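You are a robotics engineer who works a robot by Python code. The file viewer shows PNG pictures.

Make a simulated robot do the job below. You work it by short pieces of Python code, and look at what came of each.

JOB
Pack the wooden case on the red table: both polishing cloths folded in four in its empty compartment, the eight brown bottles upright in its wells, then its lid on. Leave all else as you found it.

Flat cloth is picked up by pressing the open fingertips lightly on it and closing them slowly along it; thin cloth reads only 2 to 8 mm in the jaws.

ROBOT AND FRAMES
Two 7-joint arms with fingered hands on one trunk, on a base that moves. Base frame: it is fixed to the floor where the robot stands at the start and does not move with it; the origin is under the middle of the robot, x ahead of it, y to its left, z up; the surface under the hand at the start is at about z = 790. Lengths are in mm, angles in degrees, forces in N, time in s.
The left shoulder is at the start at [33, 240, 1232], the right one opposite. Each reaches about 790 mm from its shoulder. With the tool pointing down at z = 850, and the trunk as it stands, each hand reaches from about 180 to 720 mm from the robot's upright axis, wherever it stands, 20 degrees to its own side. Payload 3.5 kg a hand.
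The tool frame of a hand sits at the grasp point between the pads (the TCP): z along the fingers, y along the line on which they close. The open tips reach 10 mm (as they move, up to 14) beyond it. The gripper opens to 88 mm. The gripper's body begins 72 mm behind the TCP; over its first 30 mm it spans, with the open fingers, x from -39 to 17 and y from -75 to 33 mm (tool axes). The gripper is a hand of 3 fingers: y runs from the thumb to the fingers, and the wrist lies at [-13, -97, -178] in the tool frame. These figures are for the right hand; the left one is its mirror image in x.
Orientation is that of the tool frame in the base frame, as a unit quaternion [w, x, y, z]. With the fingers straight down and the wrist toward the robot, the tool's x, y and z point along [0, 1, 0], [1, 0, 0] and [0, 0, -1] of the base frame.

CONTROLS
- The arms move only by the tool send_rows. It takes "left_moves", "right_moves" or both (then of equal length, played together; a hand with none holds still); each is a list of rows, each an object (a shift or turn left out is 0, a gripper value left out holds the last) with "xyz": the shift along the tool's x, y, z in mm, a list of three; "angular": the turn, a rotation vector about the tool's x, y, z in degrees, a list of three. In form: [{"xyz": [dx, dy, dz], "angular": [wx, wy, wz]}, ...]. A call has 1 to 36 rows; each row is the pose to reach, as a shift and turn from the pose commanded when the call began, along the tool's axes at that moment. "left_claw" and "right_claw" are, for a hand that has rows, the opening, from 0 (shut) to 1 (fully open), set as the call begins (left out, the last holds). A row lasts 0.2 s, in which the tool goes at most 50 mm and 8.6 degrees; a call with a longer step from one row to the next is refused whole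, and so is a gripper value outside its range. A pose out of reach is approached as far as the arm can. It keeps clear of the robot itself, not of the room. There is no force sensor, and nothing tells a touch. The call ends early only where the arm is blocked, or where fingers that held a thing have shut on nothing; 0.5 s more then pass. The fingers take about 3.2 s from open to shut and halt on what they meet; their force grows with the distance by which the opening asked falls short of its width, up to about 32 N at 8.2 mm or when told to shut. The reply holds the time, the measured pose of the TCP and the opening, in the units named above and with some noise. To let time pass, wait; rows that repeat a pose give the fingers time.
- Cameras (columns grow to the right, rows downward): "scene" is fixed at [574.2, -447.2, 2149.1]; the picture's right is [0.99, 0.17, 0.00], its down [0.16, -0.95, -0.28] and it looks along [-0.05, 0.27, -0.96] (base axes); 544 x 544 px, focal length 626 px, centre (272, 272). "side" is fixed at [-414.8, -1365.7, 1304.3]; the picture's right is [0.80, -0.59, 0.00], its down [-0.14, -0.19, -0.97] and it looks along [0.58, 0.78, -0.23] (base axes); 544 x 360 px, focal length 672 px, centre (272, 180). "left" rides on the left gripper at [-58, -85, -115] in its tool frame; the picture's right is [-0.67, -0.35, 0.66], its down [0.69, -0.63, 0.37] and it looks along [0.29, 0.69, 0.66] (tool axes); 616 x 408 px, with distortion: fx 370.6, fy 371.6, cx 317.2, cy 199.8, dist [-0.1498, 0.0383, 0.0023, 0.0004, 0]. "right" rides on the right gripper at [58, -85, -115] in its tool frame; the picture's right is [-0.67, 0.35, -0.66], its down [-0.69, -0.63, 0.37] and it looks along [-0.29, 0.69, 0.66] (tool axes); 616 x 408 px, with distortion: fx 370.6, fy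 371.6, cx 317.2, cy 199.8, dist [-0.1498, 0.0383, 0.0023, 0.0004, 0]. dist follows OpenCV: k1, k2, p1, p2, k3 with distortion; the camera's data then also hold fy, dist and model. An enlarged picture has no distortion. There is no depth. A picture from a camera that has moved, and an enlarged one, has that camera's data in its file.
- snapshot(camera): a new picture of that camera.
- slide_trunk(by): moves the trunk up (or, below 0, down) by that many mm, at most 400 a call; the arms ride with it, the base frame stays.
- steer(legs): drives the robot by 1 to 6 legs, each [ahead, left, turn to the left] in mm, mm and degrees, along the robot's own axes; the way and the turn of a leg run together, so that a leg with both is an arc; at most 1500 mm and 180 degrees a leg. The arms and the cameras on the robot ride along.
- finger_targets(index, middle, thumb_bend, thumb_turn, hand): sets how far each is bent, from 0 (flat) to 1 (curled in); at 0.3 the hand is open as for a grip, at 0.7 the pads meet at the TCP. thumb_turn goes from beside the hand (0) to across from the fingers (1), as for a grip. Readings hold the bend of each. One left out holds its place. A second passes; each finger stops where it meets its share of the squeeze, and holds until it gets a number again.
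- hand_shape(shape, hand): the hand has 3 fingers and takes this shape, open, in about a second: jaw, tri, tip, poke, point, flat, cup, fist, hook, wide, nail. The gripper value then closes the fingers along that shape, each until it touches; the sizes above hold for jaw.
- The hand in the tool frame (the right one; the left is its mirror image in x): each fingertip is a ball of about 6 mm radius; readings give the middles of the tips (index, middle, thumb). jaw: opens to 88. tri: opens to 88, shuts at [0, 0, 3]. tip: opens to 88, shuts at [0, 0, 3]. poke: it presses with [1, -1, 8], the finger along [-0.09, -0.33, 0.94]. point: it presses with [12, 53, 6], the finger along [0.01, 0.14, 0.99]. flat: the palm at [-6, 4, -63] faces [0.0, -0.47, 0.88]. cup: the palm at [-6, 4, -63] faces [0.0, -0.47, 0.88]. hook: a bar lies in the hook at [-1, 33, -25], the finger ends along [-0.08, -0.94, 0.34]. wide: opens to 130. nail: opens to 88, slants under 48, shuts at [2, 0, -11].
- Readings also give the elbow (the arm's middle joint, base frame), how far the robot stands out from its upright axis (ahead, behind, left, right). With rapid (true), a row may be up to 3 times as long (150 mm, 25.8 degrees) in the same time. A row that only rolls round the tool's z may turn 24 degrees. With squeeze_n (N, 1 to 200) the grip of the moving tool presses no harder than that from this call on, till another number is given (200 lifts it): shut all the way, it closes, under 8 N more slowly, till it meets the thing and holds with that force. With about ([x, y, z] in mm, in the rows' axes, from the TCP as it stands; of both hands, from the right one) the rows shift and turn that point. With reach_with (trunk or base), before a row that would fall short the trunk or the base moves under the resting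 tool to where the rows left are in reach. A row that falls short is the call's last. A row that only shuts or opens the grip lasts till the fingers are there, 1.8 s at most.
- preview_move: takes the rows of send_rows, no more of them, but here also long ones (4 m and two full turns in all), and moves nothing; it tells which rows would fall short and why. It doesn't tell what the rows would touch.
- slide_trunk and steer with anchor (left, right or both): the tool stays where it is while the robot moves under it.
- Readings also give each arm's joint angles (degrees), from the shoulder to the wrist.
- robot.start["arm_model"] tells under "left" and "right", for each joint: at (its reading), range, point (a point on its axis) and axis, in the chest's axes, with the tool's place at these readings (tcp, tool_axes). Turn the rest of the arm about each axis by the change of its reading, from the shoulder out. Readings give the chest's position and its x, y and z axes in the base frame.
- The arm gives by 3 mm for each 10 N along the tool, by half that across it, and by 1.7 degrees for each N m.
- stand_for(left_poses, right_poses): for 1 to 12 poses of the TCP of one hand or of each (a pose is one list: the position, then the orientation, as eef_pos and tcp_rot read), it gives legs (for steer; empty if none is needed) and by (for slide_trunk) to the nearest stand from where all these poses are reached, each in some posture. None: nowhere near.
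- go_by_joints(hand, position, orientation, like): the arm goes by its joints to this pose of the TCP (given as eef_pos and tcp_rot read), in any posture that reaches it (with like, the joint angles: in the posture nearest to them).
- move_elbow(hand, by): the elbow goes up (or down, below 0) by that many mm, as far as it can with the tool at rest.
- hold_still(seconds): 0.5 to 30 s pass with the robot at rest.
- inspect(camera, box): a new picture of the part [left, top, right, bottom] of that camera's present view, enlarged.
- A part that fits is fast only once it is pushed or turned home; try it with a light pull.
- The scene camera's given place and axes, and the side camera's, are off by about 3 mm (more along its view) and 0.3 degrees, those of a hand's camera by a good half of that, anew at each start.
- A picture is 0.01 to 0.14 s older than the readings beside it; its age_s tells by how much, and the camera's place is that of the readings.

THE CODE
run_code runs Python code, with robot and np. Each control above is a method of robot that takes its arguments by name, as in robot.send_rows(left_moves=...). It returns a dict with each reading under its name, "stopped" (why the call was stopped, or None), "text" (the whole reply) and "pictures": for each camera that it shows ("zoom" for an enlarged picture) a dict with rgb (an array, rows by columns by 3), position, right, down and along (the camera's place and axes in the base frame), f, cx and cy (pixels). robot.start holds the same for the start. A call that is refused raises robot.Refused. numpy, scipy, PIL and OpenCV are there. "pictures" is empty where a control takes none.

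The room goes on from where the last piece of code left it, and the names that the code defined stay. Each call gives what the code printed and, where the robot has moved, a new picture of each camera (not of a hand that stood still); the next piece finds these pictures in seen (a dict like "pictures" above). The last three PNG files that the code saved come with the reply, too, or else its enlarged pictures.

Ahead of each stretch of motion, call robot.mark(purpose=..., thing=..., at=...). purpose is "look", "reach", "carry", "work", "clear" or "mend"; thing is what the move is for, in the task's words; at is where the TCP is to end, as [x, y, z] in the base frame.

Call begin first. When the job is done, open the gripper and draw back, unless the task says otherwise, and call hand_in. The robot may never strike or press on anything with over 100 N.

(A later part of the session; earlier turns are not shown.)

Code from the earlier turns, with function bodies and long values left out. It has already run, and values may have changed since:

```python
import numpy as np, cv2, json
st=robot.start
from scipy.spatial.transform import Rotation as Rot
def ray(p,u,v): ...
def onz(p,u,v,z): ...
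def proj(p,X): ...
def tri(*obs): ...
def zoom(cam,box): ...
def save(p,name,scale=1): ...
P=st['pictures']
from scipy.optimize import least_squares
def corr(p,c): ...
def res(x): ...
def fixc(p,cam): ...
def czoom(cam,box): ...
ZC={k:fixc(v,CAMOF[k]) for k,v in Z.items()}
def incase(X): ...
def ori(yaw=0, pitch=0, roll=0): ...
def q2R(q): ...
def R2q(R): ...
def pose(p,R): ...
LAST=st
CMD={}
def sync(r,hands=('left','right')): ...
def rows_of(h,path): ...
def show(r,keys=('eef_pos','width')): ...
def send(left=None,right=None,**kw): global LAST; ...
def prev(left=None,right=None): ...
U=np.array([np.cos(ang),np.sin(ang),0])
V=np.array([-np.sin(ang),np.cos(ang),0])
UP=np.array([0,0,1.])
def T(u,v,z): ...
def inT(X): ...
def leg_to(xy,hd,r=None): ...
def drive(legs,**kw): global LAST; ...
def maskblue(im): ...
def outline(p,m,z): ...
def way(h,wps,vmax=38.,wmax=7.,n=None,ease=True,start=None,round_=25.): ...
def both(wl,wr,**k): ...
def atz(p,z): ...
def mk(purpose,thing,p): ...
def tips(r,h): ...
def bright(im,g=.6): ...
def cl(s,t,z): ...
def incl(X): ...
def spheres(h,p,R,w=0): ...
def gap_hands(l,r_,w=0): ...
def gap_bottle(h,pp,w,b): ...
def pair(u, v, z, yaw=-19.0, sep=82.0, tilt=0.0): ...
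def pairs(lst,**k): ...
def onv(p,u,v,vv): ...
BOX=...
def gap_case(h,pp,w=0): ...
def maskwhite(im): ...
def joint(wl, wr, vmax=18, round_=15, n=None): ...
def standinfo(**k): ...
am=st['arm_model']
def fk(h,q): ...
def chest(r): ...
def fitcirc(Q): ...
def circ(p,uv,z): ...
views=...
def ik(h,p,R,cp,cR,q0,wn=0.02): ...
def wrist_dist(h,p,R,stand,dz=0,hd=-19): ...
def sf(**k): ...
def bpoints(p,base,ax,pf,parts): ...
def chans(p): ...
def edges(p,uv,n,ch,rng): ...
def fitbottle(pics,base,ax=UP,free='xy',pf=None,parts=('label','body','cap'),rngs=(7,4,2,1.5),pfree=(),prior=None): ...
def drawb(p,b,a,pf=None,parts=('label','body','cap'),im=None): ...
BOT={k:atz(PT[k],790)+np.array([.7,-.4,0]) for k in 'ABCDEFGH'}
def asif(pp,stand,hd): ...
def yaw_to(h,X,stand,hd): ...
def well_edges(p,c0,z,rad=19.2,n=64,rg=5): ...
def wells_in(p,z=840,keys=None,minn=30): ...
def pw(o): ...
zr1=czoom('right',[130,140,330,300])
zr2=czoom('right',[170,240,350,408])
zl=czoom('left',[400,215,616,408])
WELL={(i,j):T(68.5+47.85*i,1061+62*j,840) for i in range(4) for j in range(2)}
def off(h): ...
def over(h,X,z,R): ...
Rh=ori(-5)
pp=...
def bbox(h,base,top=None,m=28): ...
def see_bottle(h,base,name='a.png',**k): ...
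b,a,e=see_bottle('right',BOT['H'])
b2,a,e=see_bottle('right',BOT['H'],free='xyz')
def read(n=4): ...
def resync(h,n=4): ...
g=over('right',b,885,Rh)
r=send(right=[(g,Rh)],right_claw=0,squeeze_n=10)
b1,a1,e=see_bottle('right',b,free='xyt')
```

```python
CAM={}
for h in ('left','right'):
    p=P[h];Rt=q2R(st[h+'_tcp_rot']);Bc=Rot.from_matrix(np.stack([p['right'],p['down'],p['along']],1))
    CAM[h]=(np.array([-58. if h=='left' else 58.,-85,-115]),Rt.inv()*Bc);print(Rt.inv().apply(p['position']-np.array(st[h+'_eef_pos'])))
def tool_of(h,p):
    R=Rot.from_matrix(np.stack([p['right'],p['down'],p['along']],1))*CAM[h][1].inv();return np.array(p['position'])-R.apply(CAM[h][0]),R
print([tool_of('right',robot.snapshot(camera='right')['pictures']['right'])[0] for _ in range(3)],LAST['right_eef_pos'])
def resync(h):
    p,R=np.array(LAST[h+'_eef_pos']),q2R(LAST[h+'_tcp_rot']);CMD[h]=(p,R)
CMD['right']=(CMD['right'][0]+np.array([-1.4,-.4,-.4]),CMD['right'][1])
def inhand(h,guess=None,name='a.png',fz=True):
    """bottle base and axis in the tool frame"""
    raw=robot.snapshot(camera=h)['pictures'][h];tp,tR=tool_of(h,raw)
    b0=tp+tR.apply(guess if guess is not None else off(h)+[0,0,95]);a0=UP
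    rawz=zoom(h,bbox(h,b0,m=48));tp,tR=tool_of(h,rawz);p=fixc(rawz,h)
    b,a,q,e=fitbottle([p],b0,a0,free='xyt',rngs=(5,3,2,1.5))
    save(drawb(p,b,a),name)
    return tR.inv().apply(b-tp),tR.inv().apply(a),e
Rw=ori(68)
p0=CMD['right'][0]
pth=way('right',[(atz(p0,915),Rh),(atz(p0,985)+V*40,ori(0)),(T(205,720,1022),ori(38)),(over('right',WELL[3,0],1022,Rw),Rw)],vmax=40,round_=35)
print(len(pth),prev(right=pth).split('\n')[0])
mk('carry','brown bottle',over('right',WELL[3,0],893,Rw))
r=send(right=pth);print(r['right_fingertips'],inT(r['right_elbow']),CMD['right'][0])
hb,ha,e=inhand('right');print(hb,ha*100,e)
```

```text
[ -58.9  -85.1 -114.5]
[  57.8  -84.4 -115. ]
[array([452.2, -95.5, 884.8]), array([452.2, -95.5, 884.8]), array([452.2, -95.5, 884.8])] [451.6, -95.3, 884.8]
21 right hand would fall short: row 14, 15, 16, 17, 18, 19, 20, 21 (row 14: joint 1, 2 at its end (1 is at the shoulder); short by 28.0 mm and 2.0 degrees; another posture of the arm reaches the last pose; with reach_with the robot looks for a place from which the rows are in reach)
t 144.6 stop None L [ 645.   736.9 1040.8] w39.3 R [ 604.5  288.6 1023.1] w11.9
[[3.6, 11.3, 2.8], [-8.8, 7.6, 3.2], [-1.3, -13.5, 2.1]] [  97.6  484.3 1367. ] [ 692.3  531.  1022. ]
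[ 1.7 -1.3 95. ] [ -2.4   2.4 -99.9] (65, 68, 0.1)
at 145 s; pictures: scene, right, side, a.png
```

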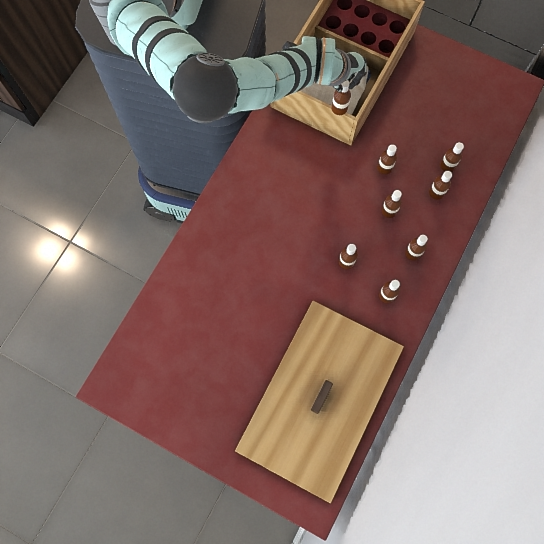

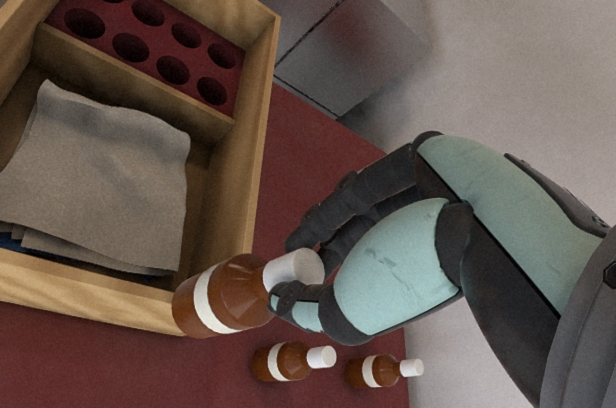

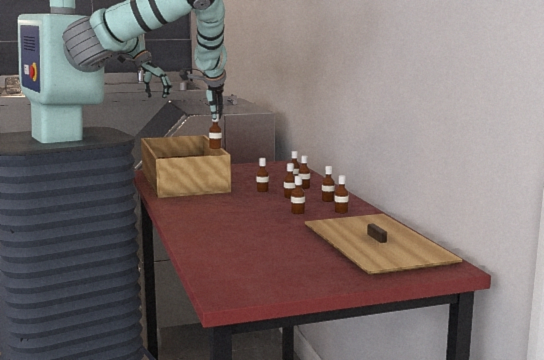

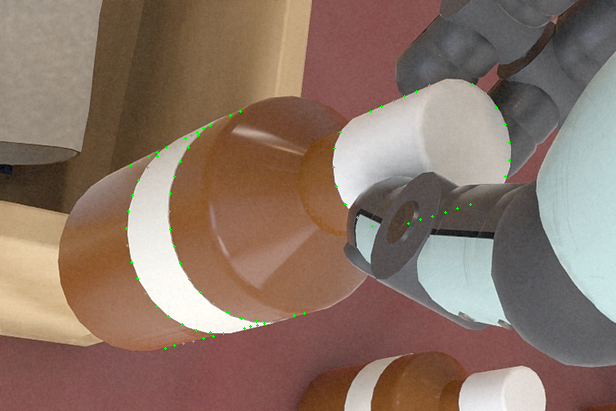

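```python
print(LAST['text'])
resync('right')
print(robot.preview_move(right_moves=[{'xyz':[0,0,0]}])['text'])
def sweep(h,p,R,q0,r=None):
    # elbow circle for this tool pose
    cp,cR=chest(r or LAST);out=[];m=am[h];lo,hi=np.array(m['range']).T;pc=cR.inv().apply(np.array(p)-cp);Rc=cR.inv()*R;q=np.array(q0,float)
    for ez in range(1350,900,-50):
        def f(q):
            a,b,pts=fk(h,q);return np.r_[a-pc,np.degrees((Rc.inv()*b).as_rotvec())*3,.3*((cp+cR.apply(pts[3]))[2]-ez)]
        s=least_squares(f,np.clip(q,lo+1,hi-1),bounds=(lo,hi),max_nfev=40);q=s.x
        print(ez,np.round(q),round(np.linalg.norm(s.fun[:6]),1),np.round(inT(cp+cR.apply(fk(h,q)[2][3]))))
sweep('right',*CMD['right'],LAST['right_joint angles'])
```

```text
time_s: 144.6
left_eef_pos: [645.0, 736.9, 1040.8]
left_tcp_rot: [0.0, 0.939, 0.343, 0.001]
left_width: 39.3
left_shape: jaw
left_bend: [0.52, 0.52, 0.54, 1.0]
left_fingertips: [[-5.1, 26.4, 3.2], [9.0, 25.9, 2.7], [0.6, -26.8, 2.9]]
left_joint angles: [22.2, 94.0, -23.5, 122.6, 110.9, -53.9, 4.5]
left_elbow: [362.0, 990.0, 1256.0]
right_eef_pos: [604.5, 288.6, 1023.1]
right_tcp_rot: [0.001, 0.381, 0.925, 0.003]
right_width: 11.9
right_shape: jaw
right_bend: [0.67, 0.68, 0.63, 1.0]
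right_fingertips: [[3.6, 11.3, 2.8], [-8.8, 7.6, 3.2], [-1.3, -13.5, 2.1]]
right_joint angles: [-65.7, 146.7, 57.2, 122.2, 79.3, -22.0, 42.6]
right_elbow: [398.0, 23.1, 1367.0]
right hand out of reach, approached as far as the arm can: row 14 (row 14: joint 1, 2 at its end (1 is at the shoulder); short by 28.0 mm and 2.0 degrees)
right joints allow a turn about the tool's z of: [0.0, 0.0]
trunk travel left (down, up): [-310.0, 145.0]
robot x, y, heading: [223.3, 465.9, -5.0]
stands out: [450.0, 260.0, 610.0, 500.0]
chest position: [212.5, 465.7, 1234.3]
chest axes: [[0.9941, -0.0906, -0.0592], [0.0908, 0.9959, -0.0006], [0.0591, -0.0048, 0.9982]]
every row is in reach
right fingertips at the last pose, as now bent (base frame): [[608.0, 300.0, 1020.0], [616.0, 288.0, 1020.0], [595.0, 278.0, 1021.0]]
1350 [-66. 147.  57. 122.  80. -22.  42.] 0.2 [  99.  487. 1366.]
1300 [-66. 147.  57. 122.  79. -21.  42.] 0.7 [  99.  486. 1366.]
1250 [-66. 147.  57. 122.  79. -21.  42.] 1.3 [  99.  486. 1366.]
1200 [-66. 147.  57. 122.  79. -21.  42.] 1.8 [  99.  486. 1366.]
1150 [-66. 147.  57. 122.  78. -20.  42.] 2.4 [  99.  485. 1366.]
1100 [-66. 147.  56. 122.  78. -20.  42.] 2.9 [  98.  485. 1366.]
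1050 [-66. 147.  56. 122.  78. -20.  43.] 3.5 [  98.  485. 1366.]
1000 [-66. 147.  56. 122.  77. -20.  43.] 4.0 [  98.  484. 1366.]
950 [-66. 146.  56. 122.  77. -19.  43.] 4.6 [  98.  484. 1366.]
at 145 s; pictures: scene, side
```

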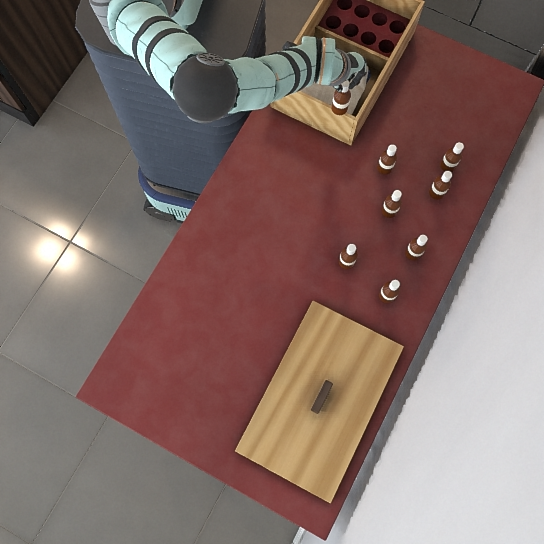

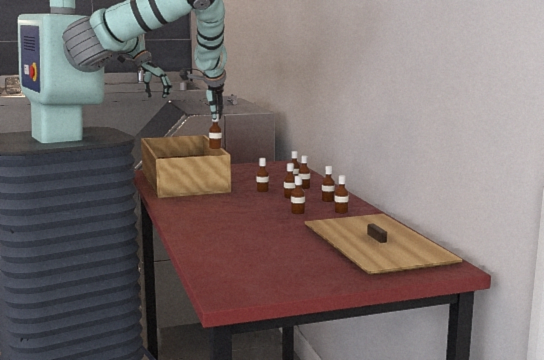

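```python
cp,cR=chest(LAST)
def fkw(h,q):
    a,b,pts=fk(h,q);return cp+cR.apply(a),cR*b,cp+cR.apply(pts)
def jpath(h,q0,q1,n=11):
    for f in np.linspace(0,1,n):
        q=(1-f)*np.array(q0)+f*np.array(q1);p,R,pts=fkw(h,q);z=R.apply([0,0,1])
        print(round(f,1),np.round(inT(p)),'tilt',round(np.degrees(np.arccos(-z[2]))),'bottom',np.round(inT(p+95*z)),'elbow',np.round(inT(pts[3])))
q0=np.array(LAST['right_joint angles'])
for tgt,like in ((over('right',WELL[3,0],1040,Rw),[70,25,-50,90,100,-80,10]),(over('right',WELL[3,0],1040,Rw),[80,45,-70,90,90,-50,10]),(CMD['right'][0],[50,60,-55,122,100,-60,20])):
    Rt=Rw if tgt is not CMD['right'][0] else CMD['right'][1]
    q1,e=ik('right',tgt,Rt,cp,cR,np.array(like,float));print(np.round(q1),round(e,1));jpath('right',q0,q1)
```

```text
[ 73.  19. -54.  86.  92. -80.  22.] 0.0
0.0 [ 205.  802. 1025.] tilt 0 bottom [205. 803. 930.] elbow [  98.  486. 1367.]
0.1 [ 294.  701. 1084.] tilt 12 bottom [313. 694. 991.] elbow [  48.  432. 1386.]
0.2 [ 339.  599. 1130.] tilt 19 bottom [ 367.  588. 1040.] elbow [   1.  384. 1372.]
0.3 [ 353.  520. 1139.] tilt 19 bottom [ 382.  510. 1050.] elbow [ -32.  348. 1328.]
0.4 [ 358.  484. 1111.] tilt 16 bottom [ 385.  482. 1020.] elbow [ -40.  330. 1265.]
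0.5 [ 368.  505. 1062.] tilt 14 bottom [388. 516. 970.] elbow [ -22.  337. 1198.]
0.6 [ 379.  584. 1018.] tilt 16 bottom [390. 607. 927.] elbow [  19.  369. 1140.]
0.7 [379. 704. 997.] tilt 18 bottom [378. 734. 907.] elbow [  73.  427. 1104.]
0.8 [ 351.  841. 1003.] tilt 18 bottom [341. 868. 912.] elbow [ 125.  504. 1096.]
0.9 [ 292.  966. 1023.] tilt 12 bottom [280. 982. 930.] elbow [ 162.  594. 1116.]
1.0 [ 211. 1060. 1040.] tilt 0 bottom [ 211. 1060.  945.] elbow [ 173.  686. 1157.]
[ 87.  27. -75.  86. 101. -59.  20.] 0.0
0.0 [ 205.  802. 1025.] tilt 0 bottom [205. 803. 930.] elbow [  98.  486. 1367.]
0.1 [ 292.  704. 1082.] tilt 11 bottom [309. 699. 989.] elbow [  49.  435. 1390.]
0.2 [ 336.  609. 1128.] tilt 17 bottom [ 362.  602. 1037.] elbow [   2.  389. 1378.]
0.3 [ 353.  539. 1138.] tilt 18 bottom [ 382.  537. 1048.] elbow [ -27.  353. 1337.]
0.4 [ 363.  515. 1113.] tilt 18 bottom [ 390.  524. 1023.] elbow [ -31.  335. 1278.]
0.5 [ 376.  548. 1073.] tilt 20 bottom [397. 572. 983.] elbow [  -7.  341. 1216.]
0.6 [ 386.  636. 1040.] tilt 23 bottom [397. 672. 952.] elbow [  40.  372. 1167.]
0.7 [ 378.  758. 1028.] tilt 26 bottom [376. 799. 942.] elbow [  97.  428. 1143.]
0.8 [ 340.  886. 1033.] tilt 23 bottom [328. 921. 946.] elbow [ 150.  504. 1149.]
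0.9 [ 277.  992. 1041.] tilt 15 bottom [ 264. 1012.  949.] elbow [ 184.  590. 1182.]
1.0 [ 211. 1060. 1040.] tilt 0 bottom [ 211. 1060.  945.] elbow [ 189.  677. 1233.]
[ 53.  69. -51. 130.  86. -68.  41.] 0.0
0.0 [ 205.  802. 1025.] tilt 0 bottom [205. 803. 930.] elbow [  98.  486. 1367.]
0.1 [ 249.  732. 1053.] tilt 8 bottom [260. 724. 959.] elbow [  64.  453. 1389.]
0.2 [ 275.  669. 1079.] tilt 13 bottom [292. 655. 987.] elbow [  29.  420. 1394.]
0.3 [ 285.  619. 1094.] tilt 15 bottom [ 304.  603. 1002.] elbow [  -1.  389. 1383.]
0.4 [ 285.  587. 1094.] tilt 14 bottom [ 303.  573. 1001.] elbow [ -21.  364. 1357.]
0.5 [ 281.  579. 1081.] tilt 11 bottom [297. 570. 988.] elbow [ -28.  346. 1321.]
0.6 [ 276.  596. 1063.] tilt 7 bottom [288. 593. 969.] elbow [ -21.  339. 1282.]
0.7 [ 268.  634. 1045.] tilt 5 bottom [276. 636. 950.] elbow [   0.  343. 1244.]
0.8 [ 256.  687. 1032.] tilt 4 bottom [259. 693. 937.] elbow [  33.  360. 1213.]
0.9 [ 235.  747. 1025.] tilt 3 bottom [235. 752. 930.] elbow [  72.  389. 1194.]
1.0 [ 206.  803. 1023.] tilt 0 bottom [207. 803. 928.] elbow [ 113.  428. 1190.]
at 145 s; pictures: none, as the robot has not moved
```

```python
tgt=over('right',WELL[3,0],1095,Rw)
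q1,e=ik('right',tgt,Rw,cp,cR,np.array([78,20,-50,88,95,-80,22.]));print(np.round(q1),e);jpath('right',q0,q1)
mk('mend','brown bottle: bring the elbow back down',tgt)
r=robot.go_by_joints(hand='right',position=[float(a) for a in tgt],orientation=R2q(Rw),like=[float(a) for a in q1]);LAST=r
print(r['text']);resync('right')
hb,ha,e=inhand('right');print(hb,ha*100,e)
```

```text
[ 79.  21. -52.  86.  99. -84.  26.] 0.0015495632529915191
0.0 [ 205.  802. 1025.] tilt 0 bottom [205. 803. 930.] elbow [  98.  486. 1367.]
0.1 [ 295.  704. 1088.] tilt 12 bottom [314. 697. 995.] elbow [  48.  433. 1388.]
0.2 [ 339.  606. 1139.] tilt 19 bottom [ 368.  595. 1049.] elbow [   1.  386. 1374.]
0.3 [ 354.  529. 1155.] tilt 19 bottom [ 385.  521. 1065.] elbow [ -31.  350. 1331.]
0.4 [ 362.  495. 1133.] tilt 17 bottom [ 390.  497. 1042.] elbow [ -36.  332. 1270.]
0.5 [ 374.  518. 1092.] tilt 16 bottom [ 395.  533. 1001.] elbow [ -15.  339. 1204.]
0.6 [ 387.  597. 1057.] tilt 19 bottom [398. 625. 967.] elbow [  30.  372. 1150.]
0.7 [ 386.  716. 1044.] tilt 21 bottom [385. 750. 956.] elbow [  86.  430. 1120.]
0.8 [ 356.  849. 1056.] tilt 20 bottom [345. 880. 967.] elbow [ 139.  508. 1119.]
0.9 [ 294.  970. 1078.] tilt 13 bottom [282. 988. 986.] elbow [ 175.  598. 1146.]
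1.0 [ 211. 1060. 1095.] tilt 0 bottom [ 211. 1060. 1000.] elbow [ 182.  689. 1192.]
Traceback (most recent call last):
  File "code81", line 5, in <module>
    r=robot.go_by_joints(hand='right',position=[float(a) for a in tgt],orientation=R2q(Rw),like=[float(a) for a in q1]);LAST=r
Refused: it found no way there; nothing moved
at 145 s; pictures: scene, side
```

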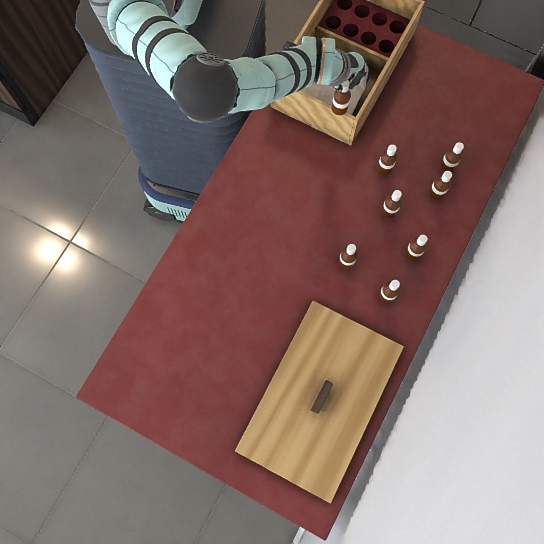

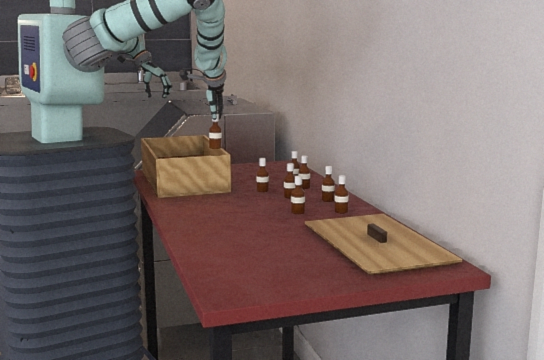

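```python
p0=fkw('right',q0)[0];best=[]
for u in (200,260,320):
  for v in (620,700,780):
    for yw_ in (25,45):
      for like in ([45,60,-50,125,90,-70,40],[50,40,-40,120,90,-95,40]):
        tgt=T(u,v,1050);q1,e=ik('right',tgt,ori(yw_),cp,cR,np.array(like,float))
        if e>.5: continue
        Ps=[fkw('right',(1-f)*q0+f*q1) for f in np.linspace(0,1,13)];d=tgt-p0
        dev=max(np.linalg.norm(p-p0-np.clip((p-p0)@d/(d@d),0,1)*d) for p,_,_ in Ps);zmin=min(p[2] for p,_,_ in Ps);tilt=max(np.degrees(np.arccos(-R.apply([0,0,1])[2])) for _,R,_ in Ps)
        L_=sum(np.linalg.norm(Ps[i+1][0]-Ps[i][0]) for i in range(12))+np.linalg.norm(tgt-atz(WELL[3,0],1022))
        best.append((round(dev),round(L_),round(zmin),round(tilt),u,v,yw_,np.round(q1),round(Ps[-1][2][3][2])))
for b_ in sorted(best,key=lambda x:x[1]):
    if b_[0]<185: print(b_)
```

```text
(113, 701, 1025, 14, 200, 700, 25, array([ 39.,  92., -37., 140.,  85., -62.,  55.]), 1257)
(119, 713, 1025, 15, 200, 700, 45, array([ 36.,  91., -34., 133., 103., -56.,  19.]), 1252)
(137, 764, 1025, 14, 200, 700, 25, array([ 19.,  66.,  -7., 139.,  93., -95.,  54.]), 1122)
(63, 772, 1025, 15, 260, 620, 25, array([ 24.,  99., -27., 124., 101., -49.,  22.]), 1281)
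(137, 774, 1025, 16, 260, 700, 25, array([ 43.,  84., -38., 127.,  90., -65.,  45.]), 1231)
(75, 782, 1025, 14, 200, 620, 25, array([ -3.,  72.,  14., 135., 101., -84.,  34.]), 1146)
(149, 793, 1025, 16, 200, 700, 45, array([ 19.,  62.,  -4., 132., 107., -95.,  28.]), 1106)
(148, 801, 1025, 17, 260, 700, 45, array([ 39.,  81., -32., 120., 108., -66.,  13.]), 1212)
(88, 814, 1025, 16, 200, 620, 45, array([  1.,  71.,  12., 128., 116., -87.,   9.]), 1141)
(159, 830, 1025, 17, 260, 700, 25, array([ 27.,  65., -13., 126.,  93., -91.,  46.]), 1129)
(98, 846, 1025, 15, 200, 620, 25, array([   3.,   57.,   17.,  135.,  105., -105.,   38.]), 1075)
(95, 848, 1025, 18, 260, 620, 45, array([ 15.,  81.,  -6., 115., 118., -75.,  -1.]), 1190)
(174, 868, 1025, 18, 260, 700, 45, array([ 27.,  61., -10., 119., 107., -94.,  20.]), 1114)
(109, 873, 1025, 17, 200, 620, 45, array([   6.,   57.,   17.,  128.,  118., -108.,   18.]), 1076)
(172, 881, 1025, 18, 320, 700, 25, array([ 47.,  77., -40., 113.,  94., -68.,  35.]), 1210)
(108, 896, 1025, 18, 320, 620, 25, array([ 34.,  87., -30., 110., 105., -61.,  18.]), 1233)
(116, 899, 1025, 18, 260, 620, 25, array([ 12.,  61.,   8., 123., 102., -99.,  32.]), 1096)
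(131, 936, 1025, 19, 260, 620, 45, array([  16.,   59.,    8.,  115.,  116., -104.,   11.]), 1094)
(134, 958, 1025, 21, 320, 620, 45, array([ 32.,  78., -21., 101., 121., -76.,  -7.]), 1193)
(145, 984, 1025, 21, 320, 620, 25, array([ 23.,  63.,  -2., 109., 101., -92.,  24.]), 1119)
(166, 1036, 1025, 23, 320, 620, 45, array([  27.,   60.,   -1.,  101.,  115., -101.,    4.]), 1112)
at 145 s; pictures: none, as the robot has not moved
```

```python
_send=send
def send(left=None,right=None,check=True,**kw):
    if check:
        t=prev(left,right)
        if not t.startswith('every row'): print(t); raise RuntimeError('preview short; nothing moved')
    r=_send(left,right,**kw)
    if 'out of reach' in r['text']:
        print([l for l in r['text'].split('\n') if 'out of reach' in l]);sync(r,[h for h,p in (('left',left),('right',right)) if p is not None]);raise RuntimeError('short')
    return r
tgt=T(200,700,1050)
mk('mend','brown bottle: bring the elbow back down',tgt)
r=robot.go_by_joints(hand='right',position=[float(a) for a in tgt],orientation=R2q(ori(45)),like=[19.,62.,-4.,132.,107.,-95.,28.]);LAST=r
show(r);print(r['right_joint angles'],inT(r['right_elbow']),tgt);CMD['right']=(tgt,ori(45))
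hb,ha,e=inhand('right');print(hb,ha*100,e)
pth=way('right',[(over('right',WELL[3,0],1022,Rw),Rw),(over('right',WELL[3,0],893,Rw),Rw)]);print(prev(right=pth))
```

```text
t 147.3 stop None L [ 644.5  736.5 1041. ] w39.3 R [ 564.6  193.9 1050. ] w12.2
[19.3, 66.0, -5.7, 132.7, 106.0, -90.5, 27.5] [  26.9  379.4 1124. ] [ 565.   193.7 1050. ]
[ 1.9 -3.2 95. ] [   0.8    2.1 -100. ] (65, 70, 0.08)
every row is in reach
right fingertips at the last pose, as now bent (base frame): [[692.0, 543.0, 890.0], [703.0, 534.0, 890.0], [688.0, 519.0, 891.0]]
at 147 s; pictures: scene, right, side, a.png
```

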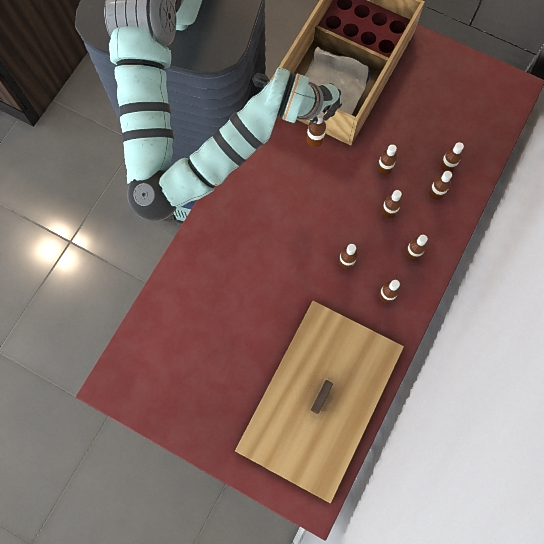

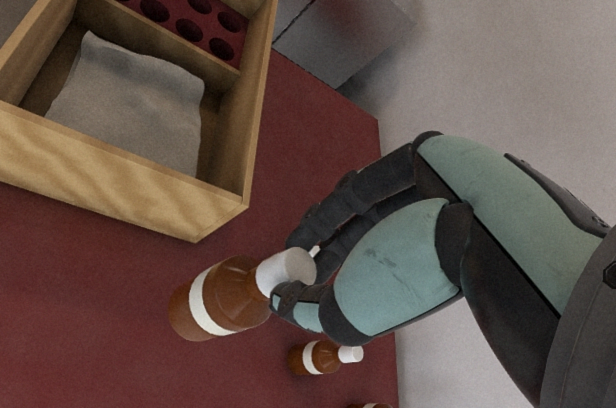

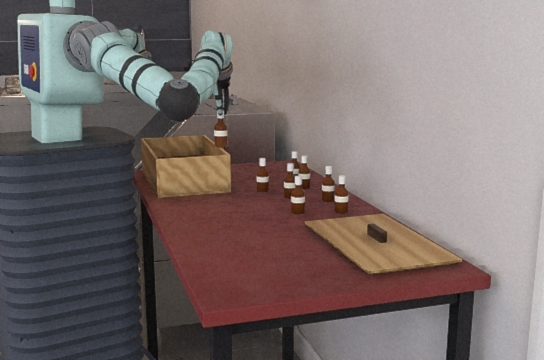

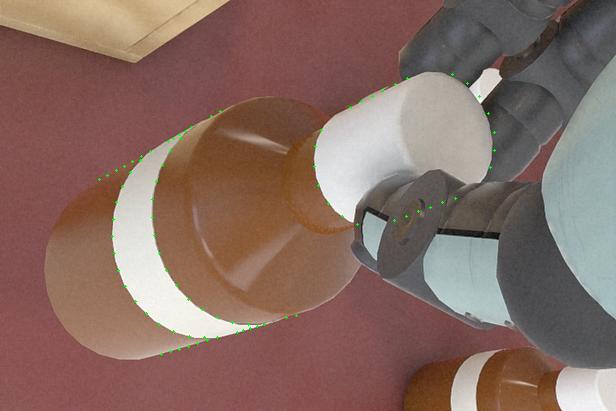

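```python
def inhand(h,guess=None,name='a.png',free='xyzt'):
    raw=robot.snapshot(camera=h)['pictures'][h];tp,tR=tool_of(h,raw)
    g=np.array(guess if guess is not None else off(h)+[0,0,95]);b0=tp+tR.apply(g)
    rawz=zoom(h,bbox(h,b0,m=48));tp,tR=tool_of(h,rawz);p=fixc(rawz,h);best=None
    for dz in (0,3):
        b,a,q,e=fitbottle([p],b0-UP*dz,UP,free=free,rngs=(5,3,2,1.5,1))
        if best is None or e[0]>best[2][0]: best=(b,a,e)
    b,a,e=best;save(drawb(p,b,a),name)
    return tR.inv().apply(b-tp),tR.inv().apply(a),e
hb,ha,e=inhand('right');print(hb,ha*100,e,'cap centre',hb+90*ha,LAST['right_fingertips'])
```

```text
[ 1.7 -3.  96. ] [   0.7    2.6 -100. ] (68, 69, 0.1) cap centre [ 2.3 -0.7  6.1] [[3.6, 11.3, 2.8], [-8.8, 6.7, 2.7], [-0.9, -12.6, 2.4]]
at 147 s; pictures: a.png
```

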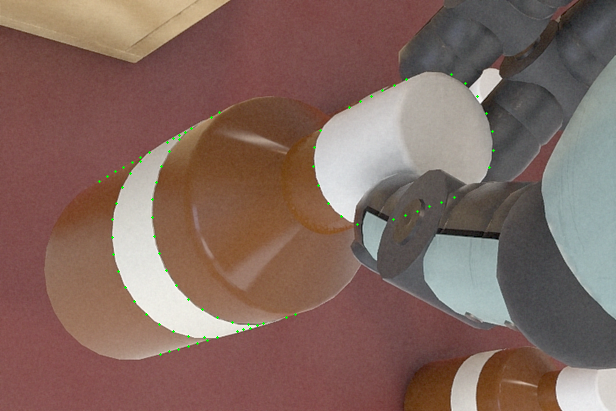

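```python
def hold_pose(hb,ha,X,R):
    # tool pose that puts the bottle's base at X with its axis vertical
    a=R.apply(ha);ax=np.cross(a,UP);s=np.linalg.norm(ax)
    R2=Rot.from_rotvec(ax/s*np.arcsin(s))*R if s>1e-6 else R
    return np.array(X)-R2.apply(hb),R2
def hover_check(h,key,guess,name='a.png'):
    hb,ha,e=inhand(h,guess,name)
    raw=robot.snapshot(camera=h)['pictures'][h];tp,tR=tool_of(h,raw);pf=fixc(raw,h)
    uv=proj(pf,np.array([WELL[k]+d for k in WELL if abs(k[0]-key[0])<=1 for d in (U*25,-U*25,V*25,-V*25)]));lo=np.maximum(uv.min(0),0);hi=np.minimum(uv.max(0),[616,408])
    rawz=zoom(h,[lo[0],lo[1],hi[0],hi[1]]);pz=fixc(rawz,h);o=wells_in(pz,keys=[k for k in WELL if k!=key and k not in FULL],minn=28)
    ds=np.array([c-WELL[k][:2] for k,(c,r_,m) in o.items()]);dw=np.median(ds,0) if len(ds) else np.zeros(2)
    base=tp+tR.apply(hb);ax=tR.apply(ha);err=base[:2]+ax[:2]*(840-base[2])/ax[2]*0-(WELL[key][:2]+dw)
    print('in hand',np.round(hb,1),np.round(ha*100,1),e,'wells',len(ds),np.round(dw,1),'foot z',round(base[2],1),'foot err',np.round(err,1),'tilt',np.round(np.degrees(ax[:2]),1))
    im=bright(pz['rgb'],.6).copy()
    for a in np.linspace(0,6.28,48):
        u,v=proj(pz,WELL[key]+np.r_[dw,0]+19.2*np.array([np.cos(a),np.sin(a),0]));cv2.circle(im,(int(u),int(v)),1,(0,255,255),-1)
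        u,v=proj(pz,base+18*np.array([np.cos(a),np.sin(a),0]));cv2.circle(im,(int(u),int(v)),1,(0,255,0),-1)
    save(im,'b.png');return hb,ha,err,base,ax
FULL=set()
key=(3,0)
p1,R1=hold_pose(hb,ha,atz(WELL[key],846),Rw)
pth=way('right',[(atz(p1,1024)-V*40,R1),(atz(p1,1005),R1),(p1,R1)],vmax=38,round_=18)
print(len(pth),min(gap_case('right',a,14) for a in pth),[round(inT(a[0])[1]) for a in pth],[round(a[0][2]-96) for a in pth])
mk('carry','brown bottle',atz(p1,894))
r=send(right=pth,squeeze_n=6);print(r['right_fingertips'],r['right_joint angles'],p1)
hb,ha,err,base,ax=hover_check('right',key,hb)
```

```text
13 30.868101668161664 [722, 759, 795, 832, 868, 905, 942, 978, 1014, 1048, 1061, 1061, 1061] [952, 949, 946, 943, 940, 937, 934, 932, 928, 915, 887, 859, 846]
t 151.2 stop None L [ 644.9  737.4 1040.7] w39.3 R [696.  530.7 942.5] w11.6
[[4.8, 11.4, 2.9], [-9.0, 7.9, 3.1], [-0.4, -14.1, 1.8]] [56.7, 11.4, -47.5, 80.2, 78.3, -77.8, 9.9] [696.3 530.8 942.1]
in hand [ 0.  -2.3 97.4] [  2.3   2.5 -99.9] (74, 79, 0.11) wells 4 [0.  0.2] foot z 845.2 foot err [ 2.  -0.6] tilt [-0.8  0.3]
at 151 s; pictures: scene, right, side, a.png, b.png
```

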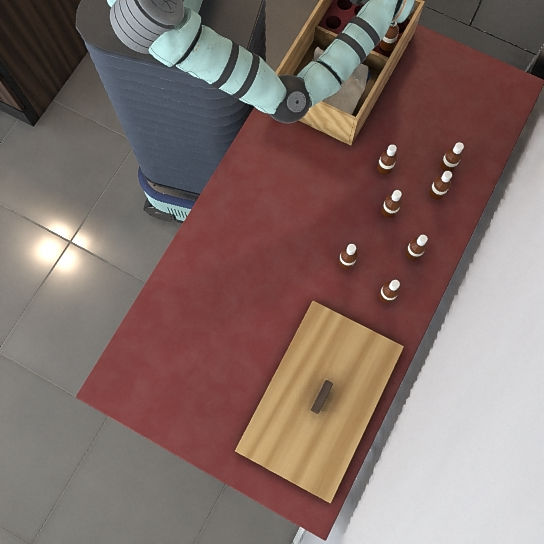

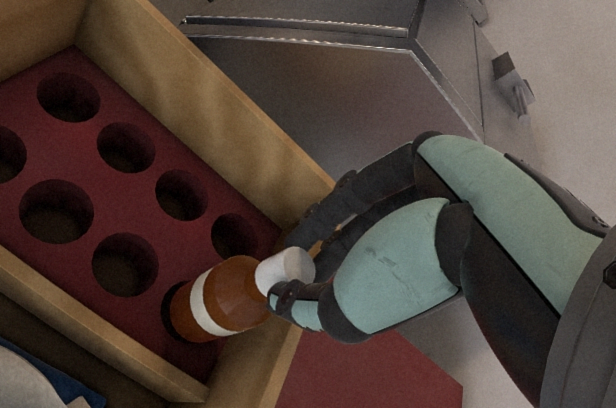

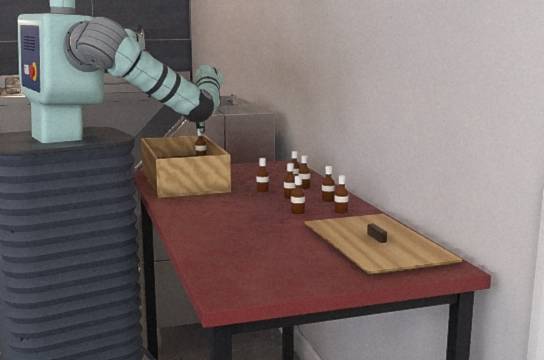

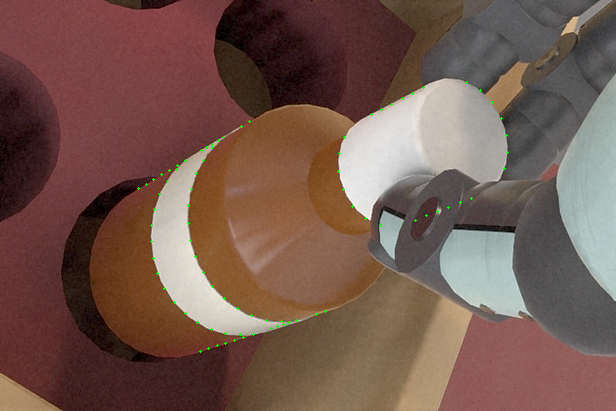

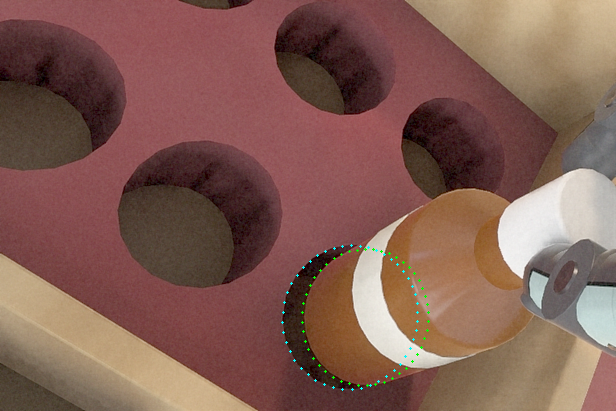

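```python
def insert(h,key,hb,ha,err,base,zend=798.5):
    p0,Rc=CMD[h];tR=Rc
    foot=p0+Rc.apply(hb)  # foot as commanded
    tgt=foot-np.r_[err,0];dz=base[2]-foot[2]
    z0=base[2];zs=[max(z0-1.5,842.5),840.5,836,828,817,807,801,zend]
    pth=[hold_pose(hb,ha,atz(tgt,z-dz),Rc) for z in zs]
    r=send(**{h:pth});return r
r=insert('right',key,hb,ha,err,base);print(r['right_fingertips'],CMD['right'][0])
def seated(h,key,name='a.png'):
    b0=atz(WELL[key],798);p=czoom(h,bbox(h,b0,m=45))
    uv=None
    b,a,q,e=fitbottle([p],b0,free='z',parts=('cap',),rngs=(4,2,1),prior=lambda b,a:(b[:2]-b0[:2])/.7)
    save(drawb(p,b,a,parts=('cap',)),name);print('seated',np.round(b-b0,1),e);return b
seated('right',key)
```

```text
t 153.2 stop None L [ 644.8  737.4 1040.7] w39.3 R [695.6 531.  896.1] w12.2
[[4.8, 11.4, 2.9], [-9.0, 7.9, 3.1], [-0.4, -14.1, 1.8]] [695.9 530.8 895.4]
seated [0.  0.4 1.2] (21, 24, 0.13)
at 153 s; pictures: scene, right, side, a.png
```

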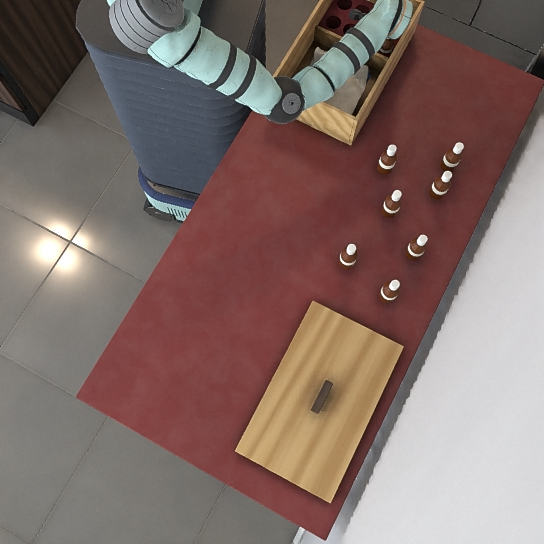

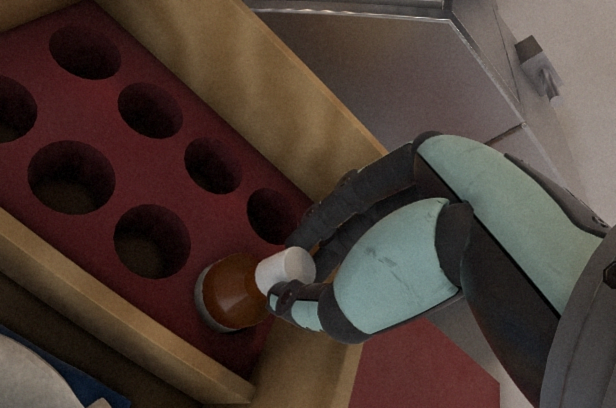

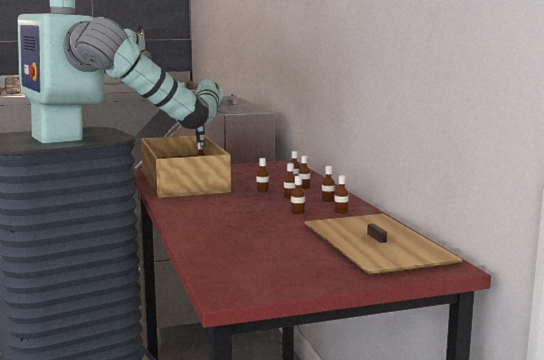

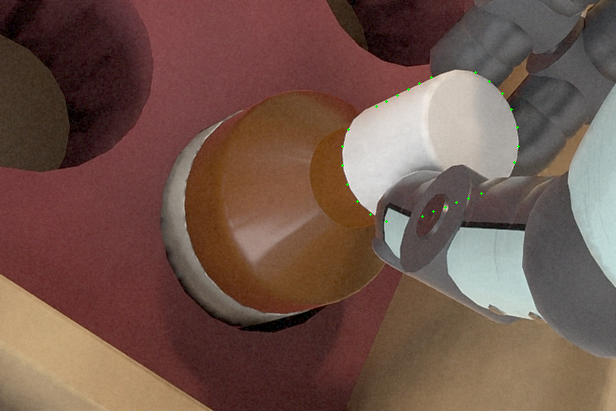

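```python
FULL.add((3,0))
def release_and_reach(h,X,Rg,via,claw=.42):
    p0,Rc=CMD[h]
    mk('clear','brown bottle',atz(p0,935))
    send(**{h:[(p0+UP*d,Rc) for d in (-.5,0,2,9,24)]},**{h+'_claw':claw},check=False)
    pth=way(h,[(atz(p0,950),Rc)]+via+[(over(h,X,950,Rg),Rg),(over(h,X,906,Rg),Rg)],vmax=42,round_=28)
    print(len(pth),'gap case',round(min(gap_case(h,a,37) for a in pth)),'gap bottles',round(min(gap_bottle(h,a,37,atz(BOT[k],890)) for a in pth for k in LEFTOVER)))
    mk('reach','brown bottle',over(h,X,883,Rg))
    r=send(**{h:pth});print(r[h+'_joint angles'],np.round(inT(r[h+'_elbow'])),np.round(np.array(r[h+'_eef_pos'])-CMD[h][0],1))
    b,a,e=see_bottle(h,X);print('bottle',np.round(b-X,1),e);return b
LEFTOVER=set('ABCDEFG')
Rg=ori(-15)
b=release_and_reach('right',BOT['F'],Rg,[(T(320,800,965),ori(30))])
```

```text
t 155.6 stop None L [ 644.8  737.4 1040.7] w39.3 R [696.2 530.5 919.4] w36.6
17 gap case 28 gap bottles 13
t 160.2 stop None L [ 644.8  736.3 1041. ] w39.3 R [675.8  -9.5 905.9] w36.6
[16.4, 60.3, -15.5, 96.9, 61.4, -70.4, 52.7] [  17.  393. 1089.] [ 0.3 -0.  -0.1]
bottle [-0.7  0.   0. ] (76, 77, 0.09)
at 160 s; pictures: scene, right, side, a.png
```

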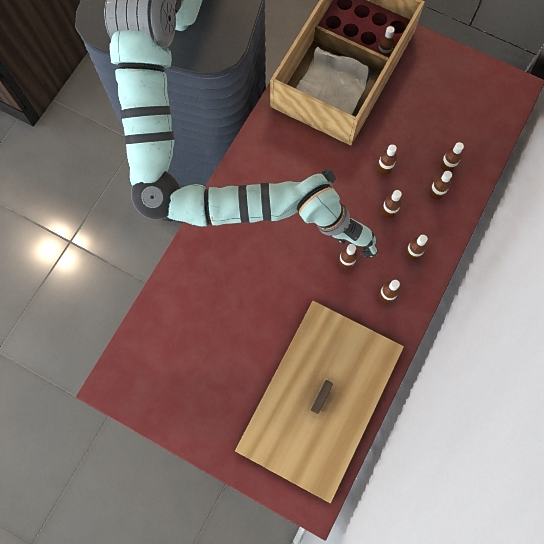

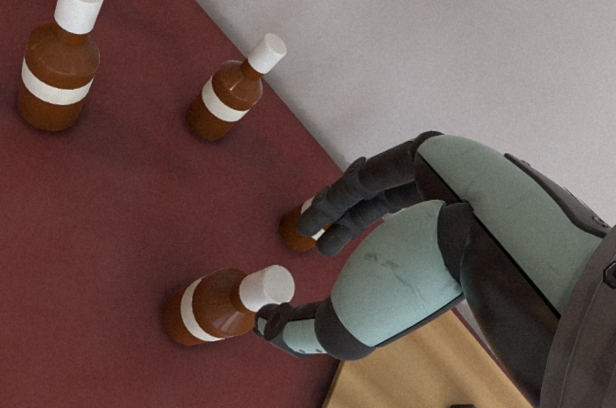

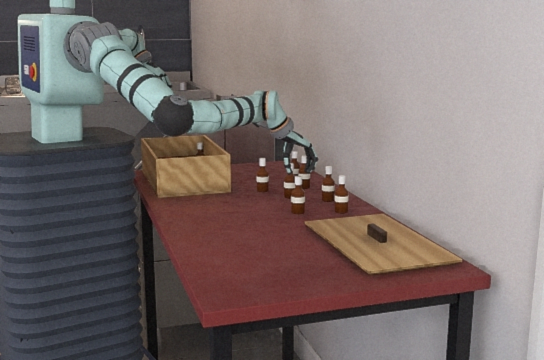

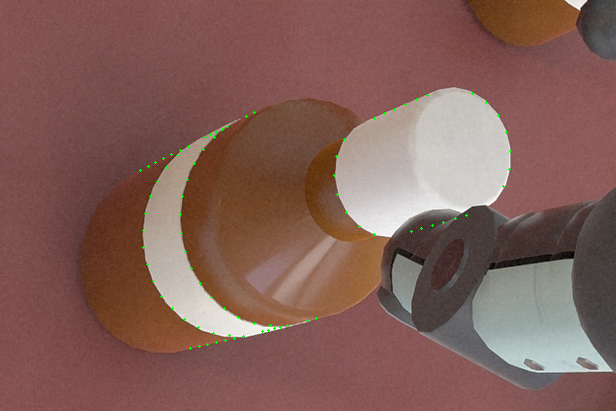

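```python
def off(h): return np.array([-2.3 if h=='right' else 2.3,.8,0])
def grasp(h,b,Rg):
    g=over(h,b,883.5,Rg)
    send(**{h:[(atz(g,z),Rg) for z in (899,890,885,883.5)]})
    r=send(**{h:[(g,Rg)]},**{h+'_claw':.1},squeeze_n=12,check=False);print(r[h+'_fingertips'])
    hb,ha,e=inhand(h,off(h)+[0,0,93.5],'c.png',free='xyt');print('gripped',np.round(hb,1),np.round(ha*100,1),e,'cap',np.round(hb+90*ha,1))
    return hb,ha,r[h+'_width']
def carry(h,key,hb,ha,Rw,via,frm):
    p0,Rg=CMD[h];p1,R1=hold_pose(hb,ha,atz(WELL[key],846),Rw)
    pth=way(h,[(atz(p0,1012),Rg)]+via+[(atz(p1,1020)+frm*30,R1),(atz(p1,1000),R1),(p1,R1)],vmax=40,round_=22)
    feet=[a[0]+a[1].apply(hb) for a in pth]
    gb=min([np.hypot(max(np.linalg.norm(f[:2]-BOT[k][:2])-27,0),max(f[2]-890,0)) for f in feet for k in LEFTOVER]+[np.hypot(max(np.linalg.norm(f[:2]-WELL[k][:2])-27,0),max(f[2]-898,0)) for f in feet for k in FULL]+[99])
    gc=min(np.hypot(max(np.linalg.norm(np.maximum(np.maximum(np.array(lo)-inT(f),inT(f)-np.array(hi)),0)[:2])-18,0),max(f[2]-hi[2],0)) for f in feet for lo,hi in BOX)
    print(len(pth),'foot gap bottles',round(gb),'case',round(gc))
    assert gb>8 and gc>4
    mk('carry','brown bottle',atz(p1,892))
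    r=send(**{h:pth});print(r[h+'_fingertips'],r[h+'_joint angles'])
    return hover_check(h,key,hb)
LEFTOVER.discard('F')
hb,ha,w=grasp('right',b,Rg)
assert 8<w<17
key=(2,0)
hb,ha,err,base,ax=carry('right',key,hb,ha,ori(66),[(T(290,800,1022),ori(30))],-V)
```

```text
t 161.4 stop None L [ 644.7  736.3 1041. ] w39.3 R [675.3  -8.9 883.8] w36.6
t 162.5 stop None L [ 644.8  736.2 1041. ] w39.3 R [675.4  -9.  883.7] w15.5
[[4.7, 12.4, 2.9], [-9.4, 13.6, 3.2], [0.5, -9.9, 1.5]]
gripped [-2.5 -1.1 93.5] [ -0.9   5.  -99.9] (74, 76, 0.06) cap [-3.3  3.4  3.6]
21 foot gap bottles 21 case 1
Traceback (most recent call last):
  File "code88", line 24, in <module>
    hb,ha,err,base,ax=carry('right',key,hb,ha,ori(66),[(T(290,800,1022),ori(30))],-V)
                      ~~~~~^^^^^^^^^^^^^^^^^^^^^^^^^^^^^^^^^^^^^^^^^^^^^^^^^^^^^^^^^^
  File "code88", line 16, in carry
    assert gb>8 and gc>4
           ^^^^^^^^^^^^^
AssertionError
at 163 s; pictures: scene, right, side, c.png
```

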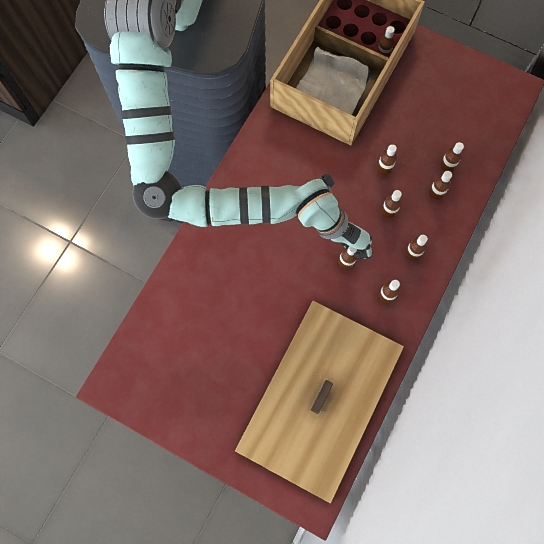

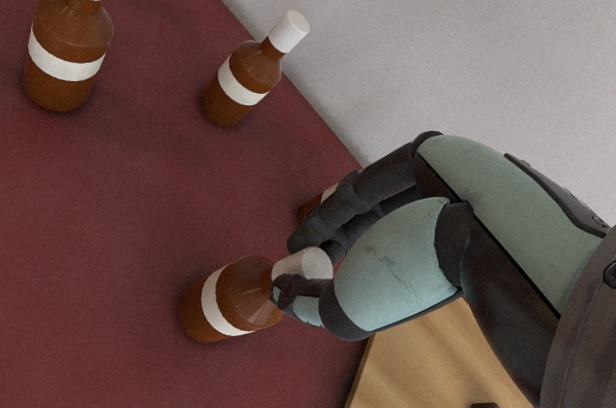

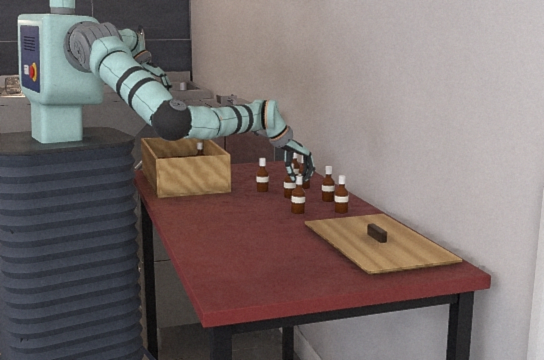

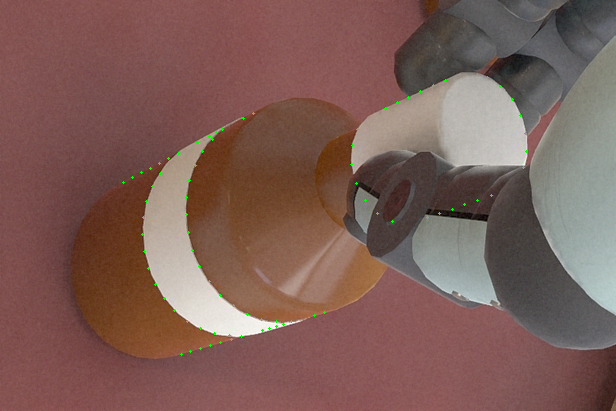

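```python
BOX=[((31,810,789),(40,1170,906)),((241,810,789),(250,1170,906)),((31,808,789),(250,819,906)),((31,1161,789),(250,1170,906)),((31,1016,789),(250,1025,846)),((31,1020,789),(250,1170,840)),((31,810,789),(250,1170,798))]
hb,ha,e=inhand('right',hb,'c.png',free='xyt');print(np.round(hb,1),np.round(ha*100,1),e)
hb,ha,err,base,ax=carry('right',key,hb,ha,ori(66),[(T(290,800,1022),ori(30))],-V)
```

```text
[-2.5 -1.1 93.5] [ -0.8   5.  -99.9] (73, 77, 0.07)
21 foot gap bottles 21 case 6
t 167.8 stop None L [ 644.9  737.4 1040.7] w39.3 R [644.1 544.3 939.5] w14.5
[[6.1, 10.8, 3.0], [-7.4, 13.9, 3.4], [0.7, -10.9, 1.6]] [52.0, 13.0, -51.9, 93.7, 70.2, -78.9, 22.6]
in hand [-1.4 -2.  91.6] [ -1.2   3.8 -99.9] (70, 71, 0.09) wells 4 [-0.2  0.2] foot z 847.9 foot err [-1.  -1.5] tilt [ 0.2 -0.7]
at 168 s; pictures: scene, right, side, c.png, a.png, b.png
```

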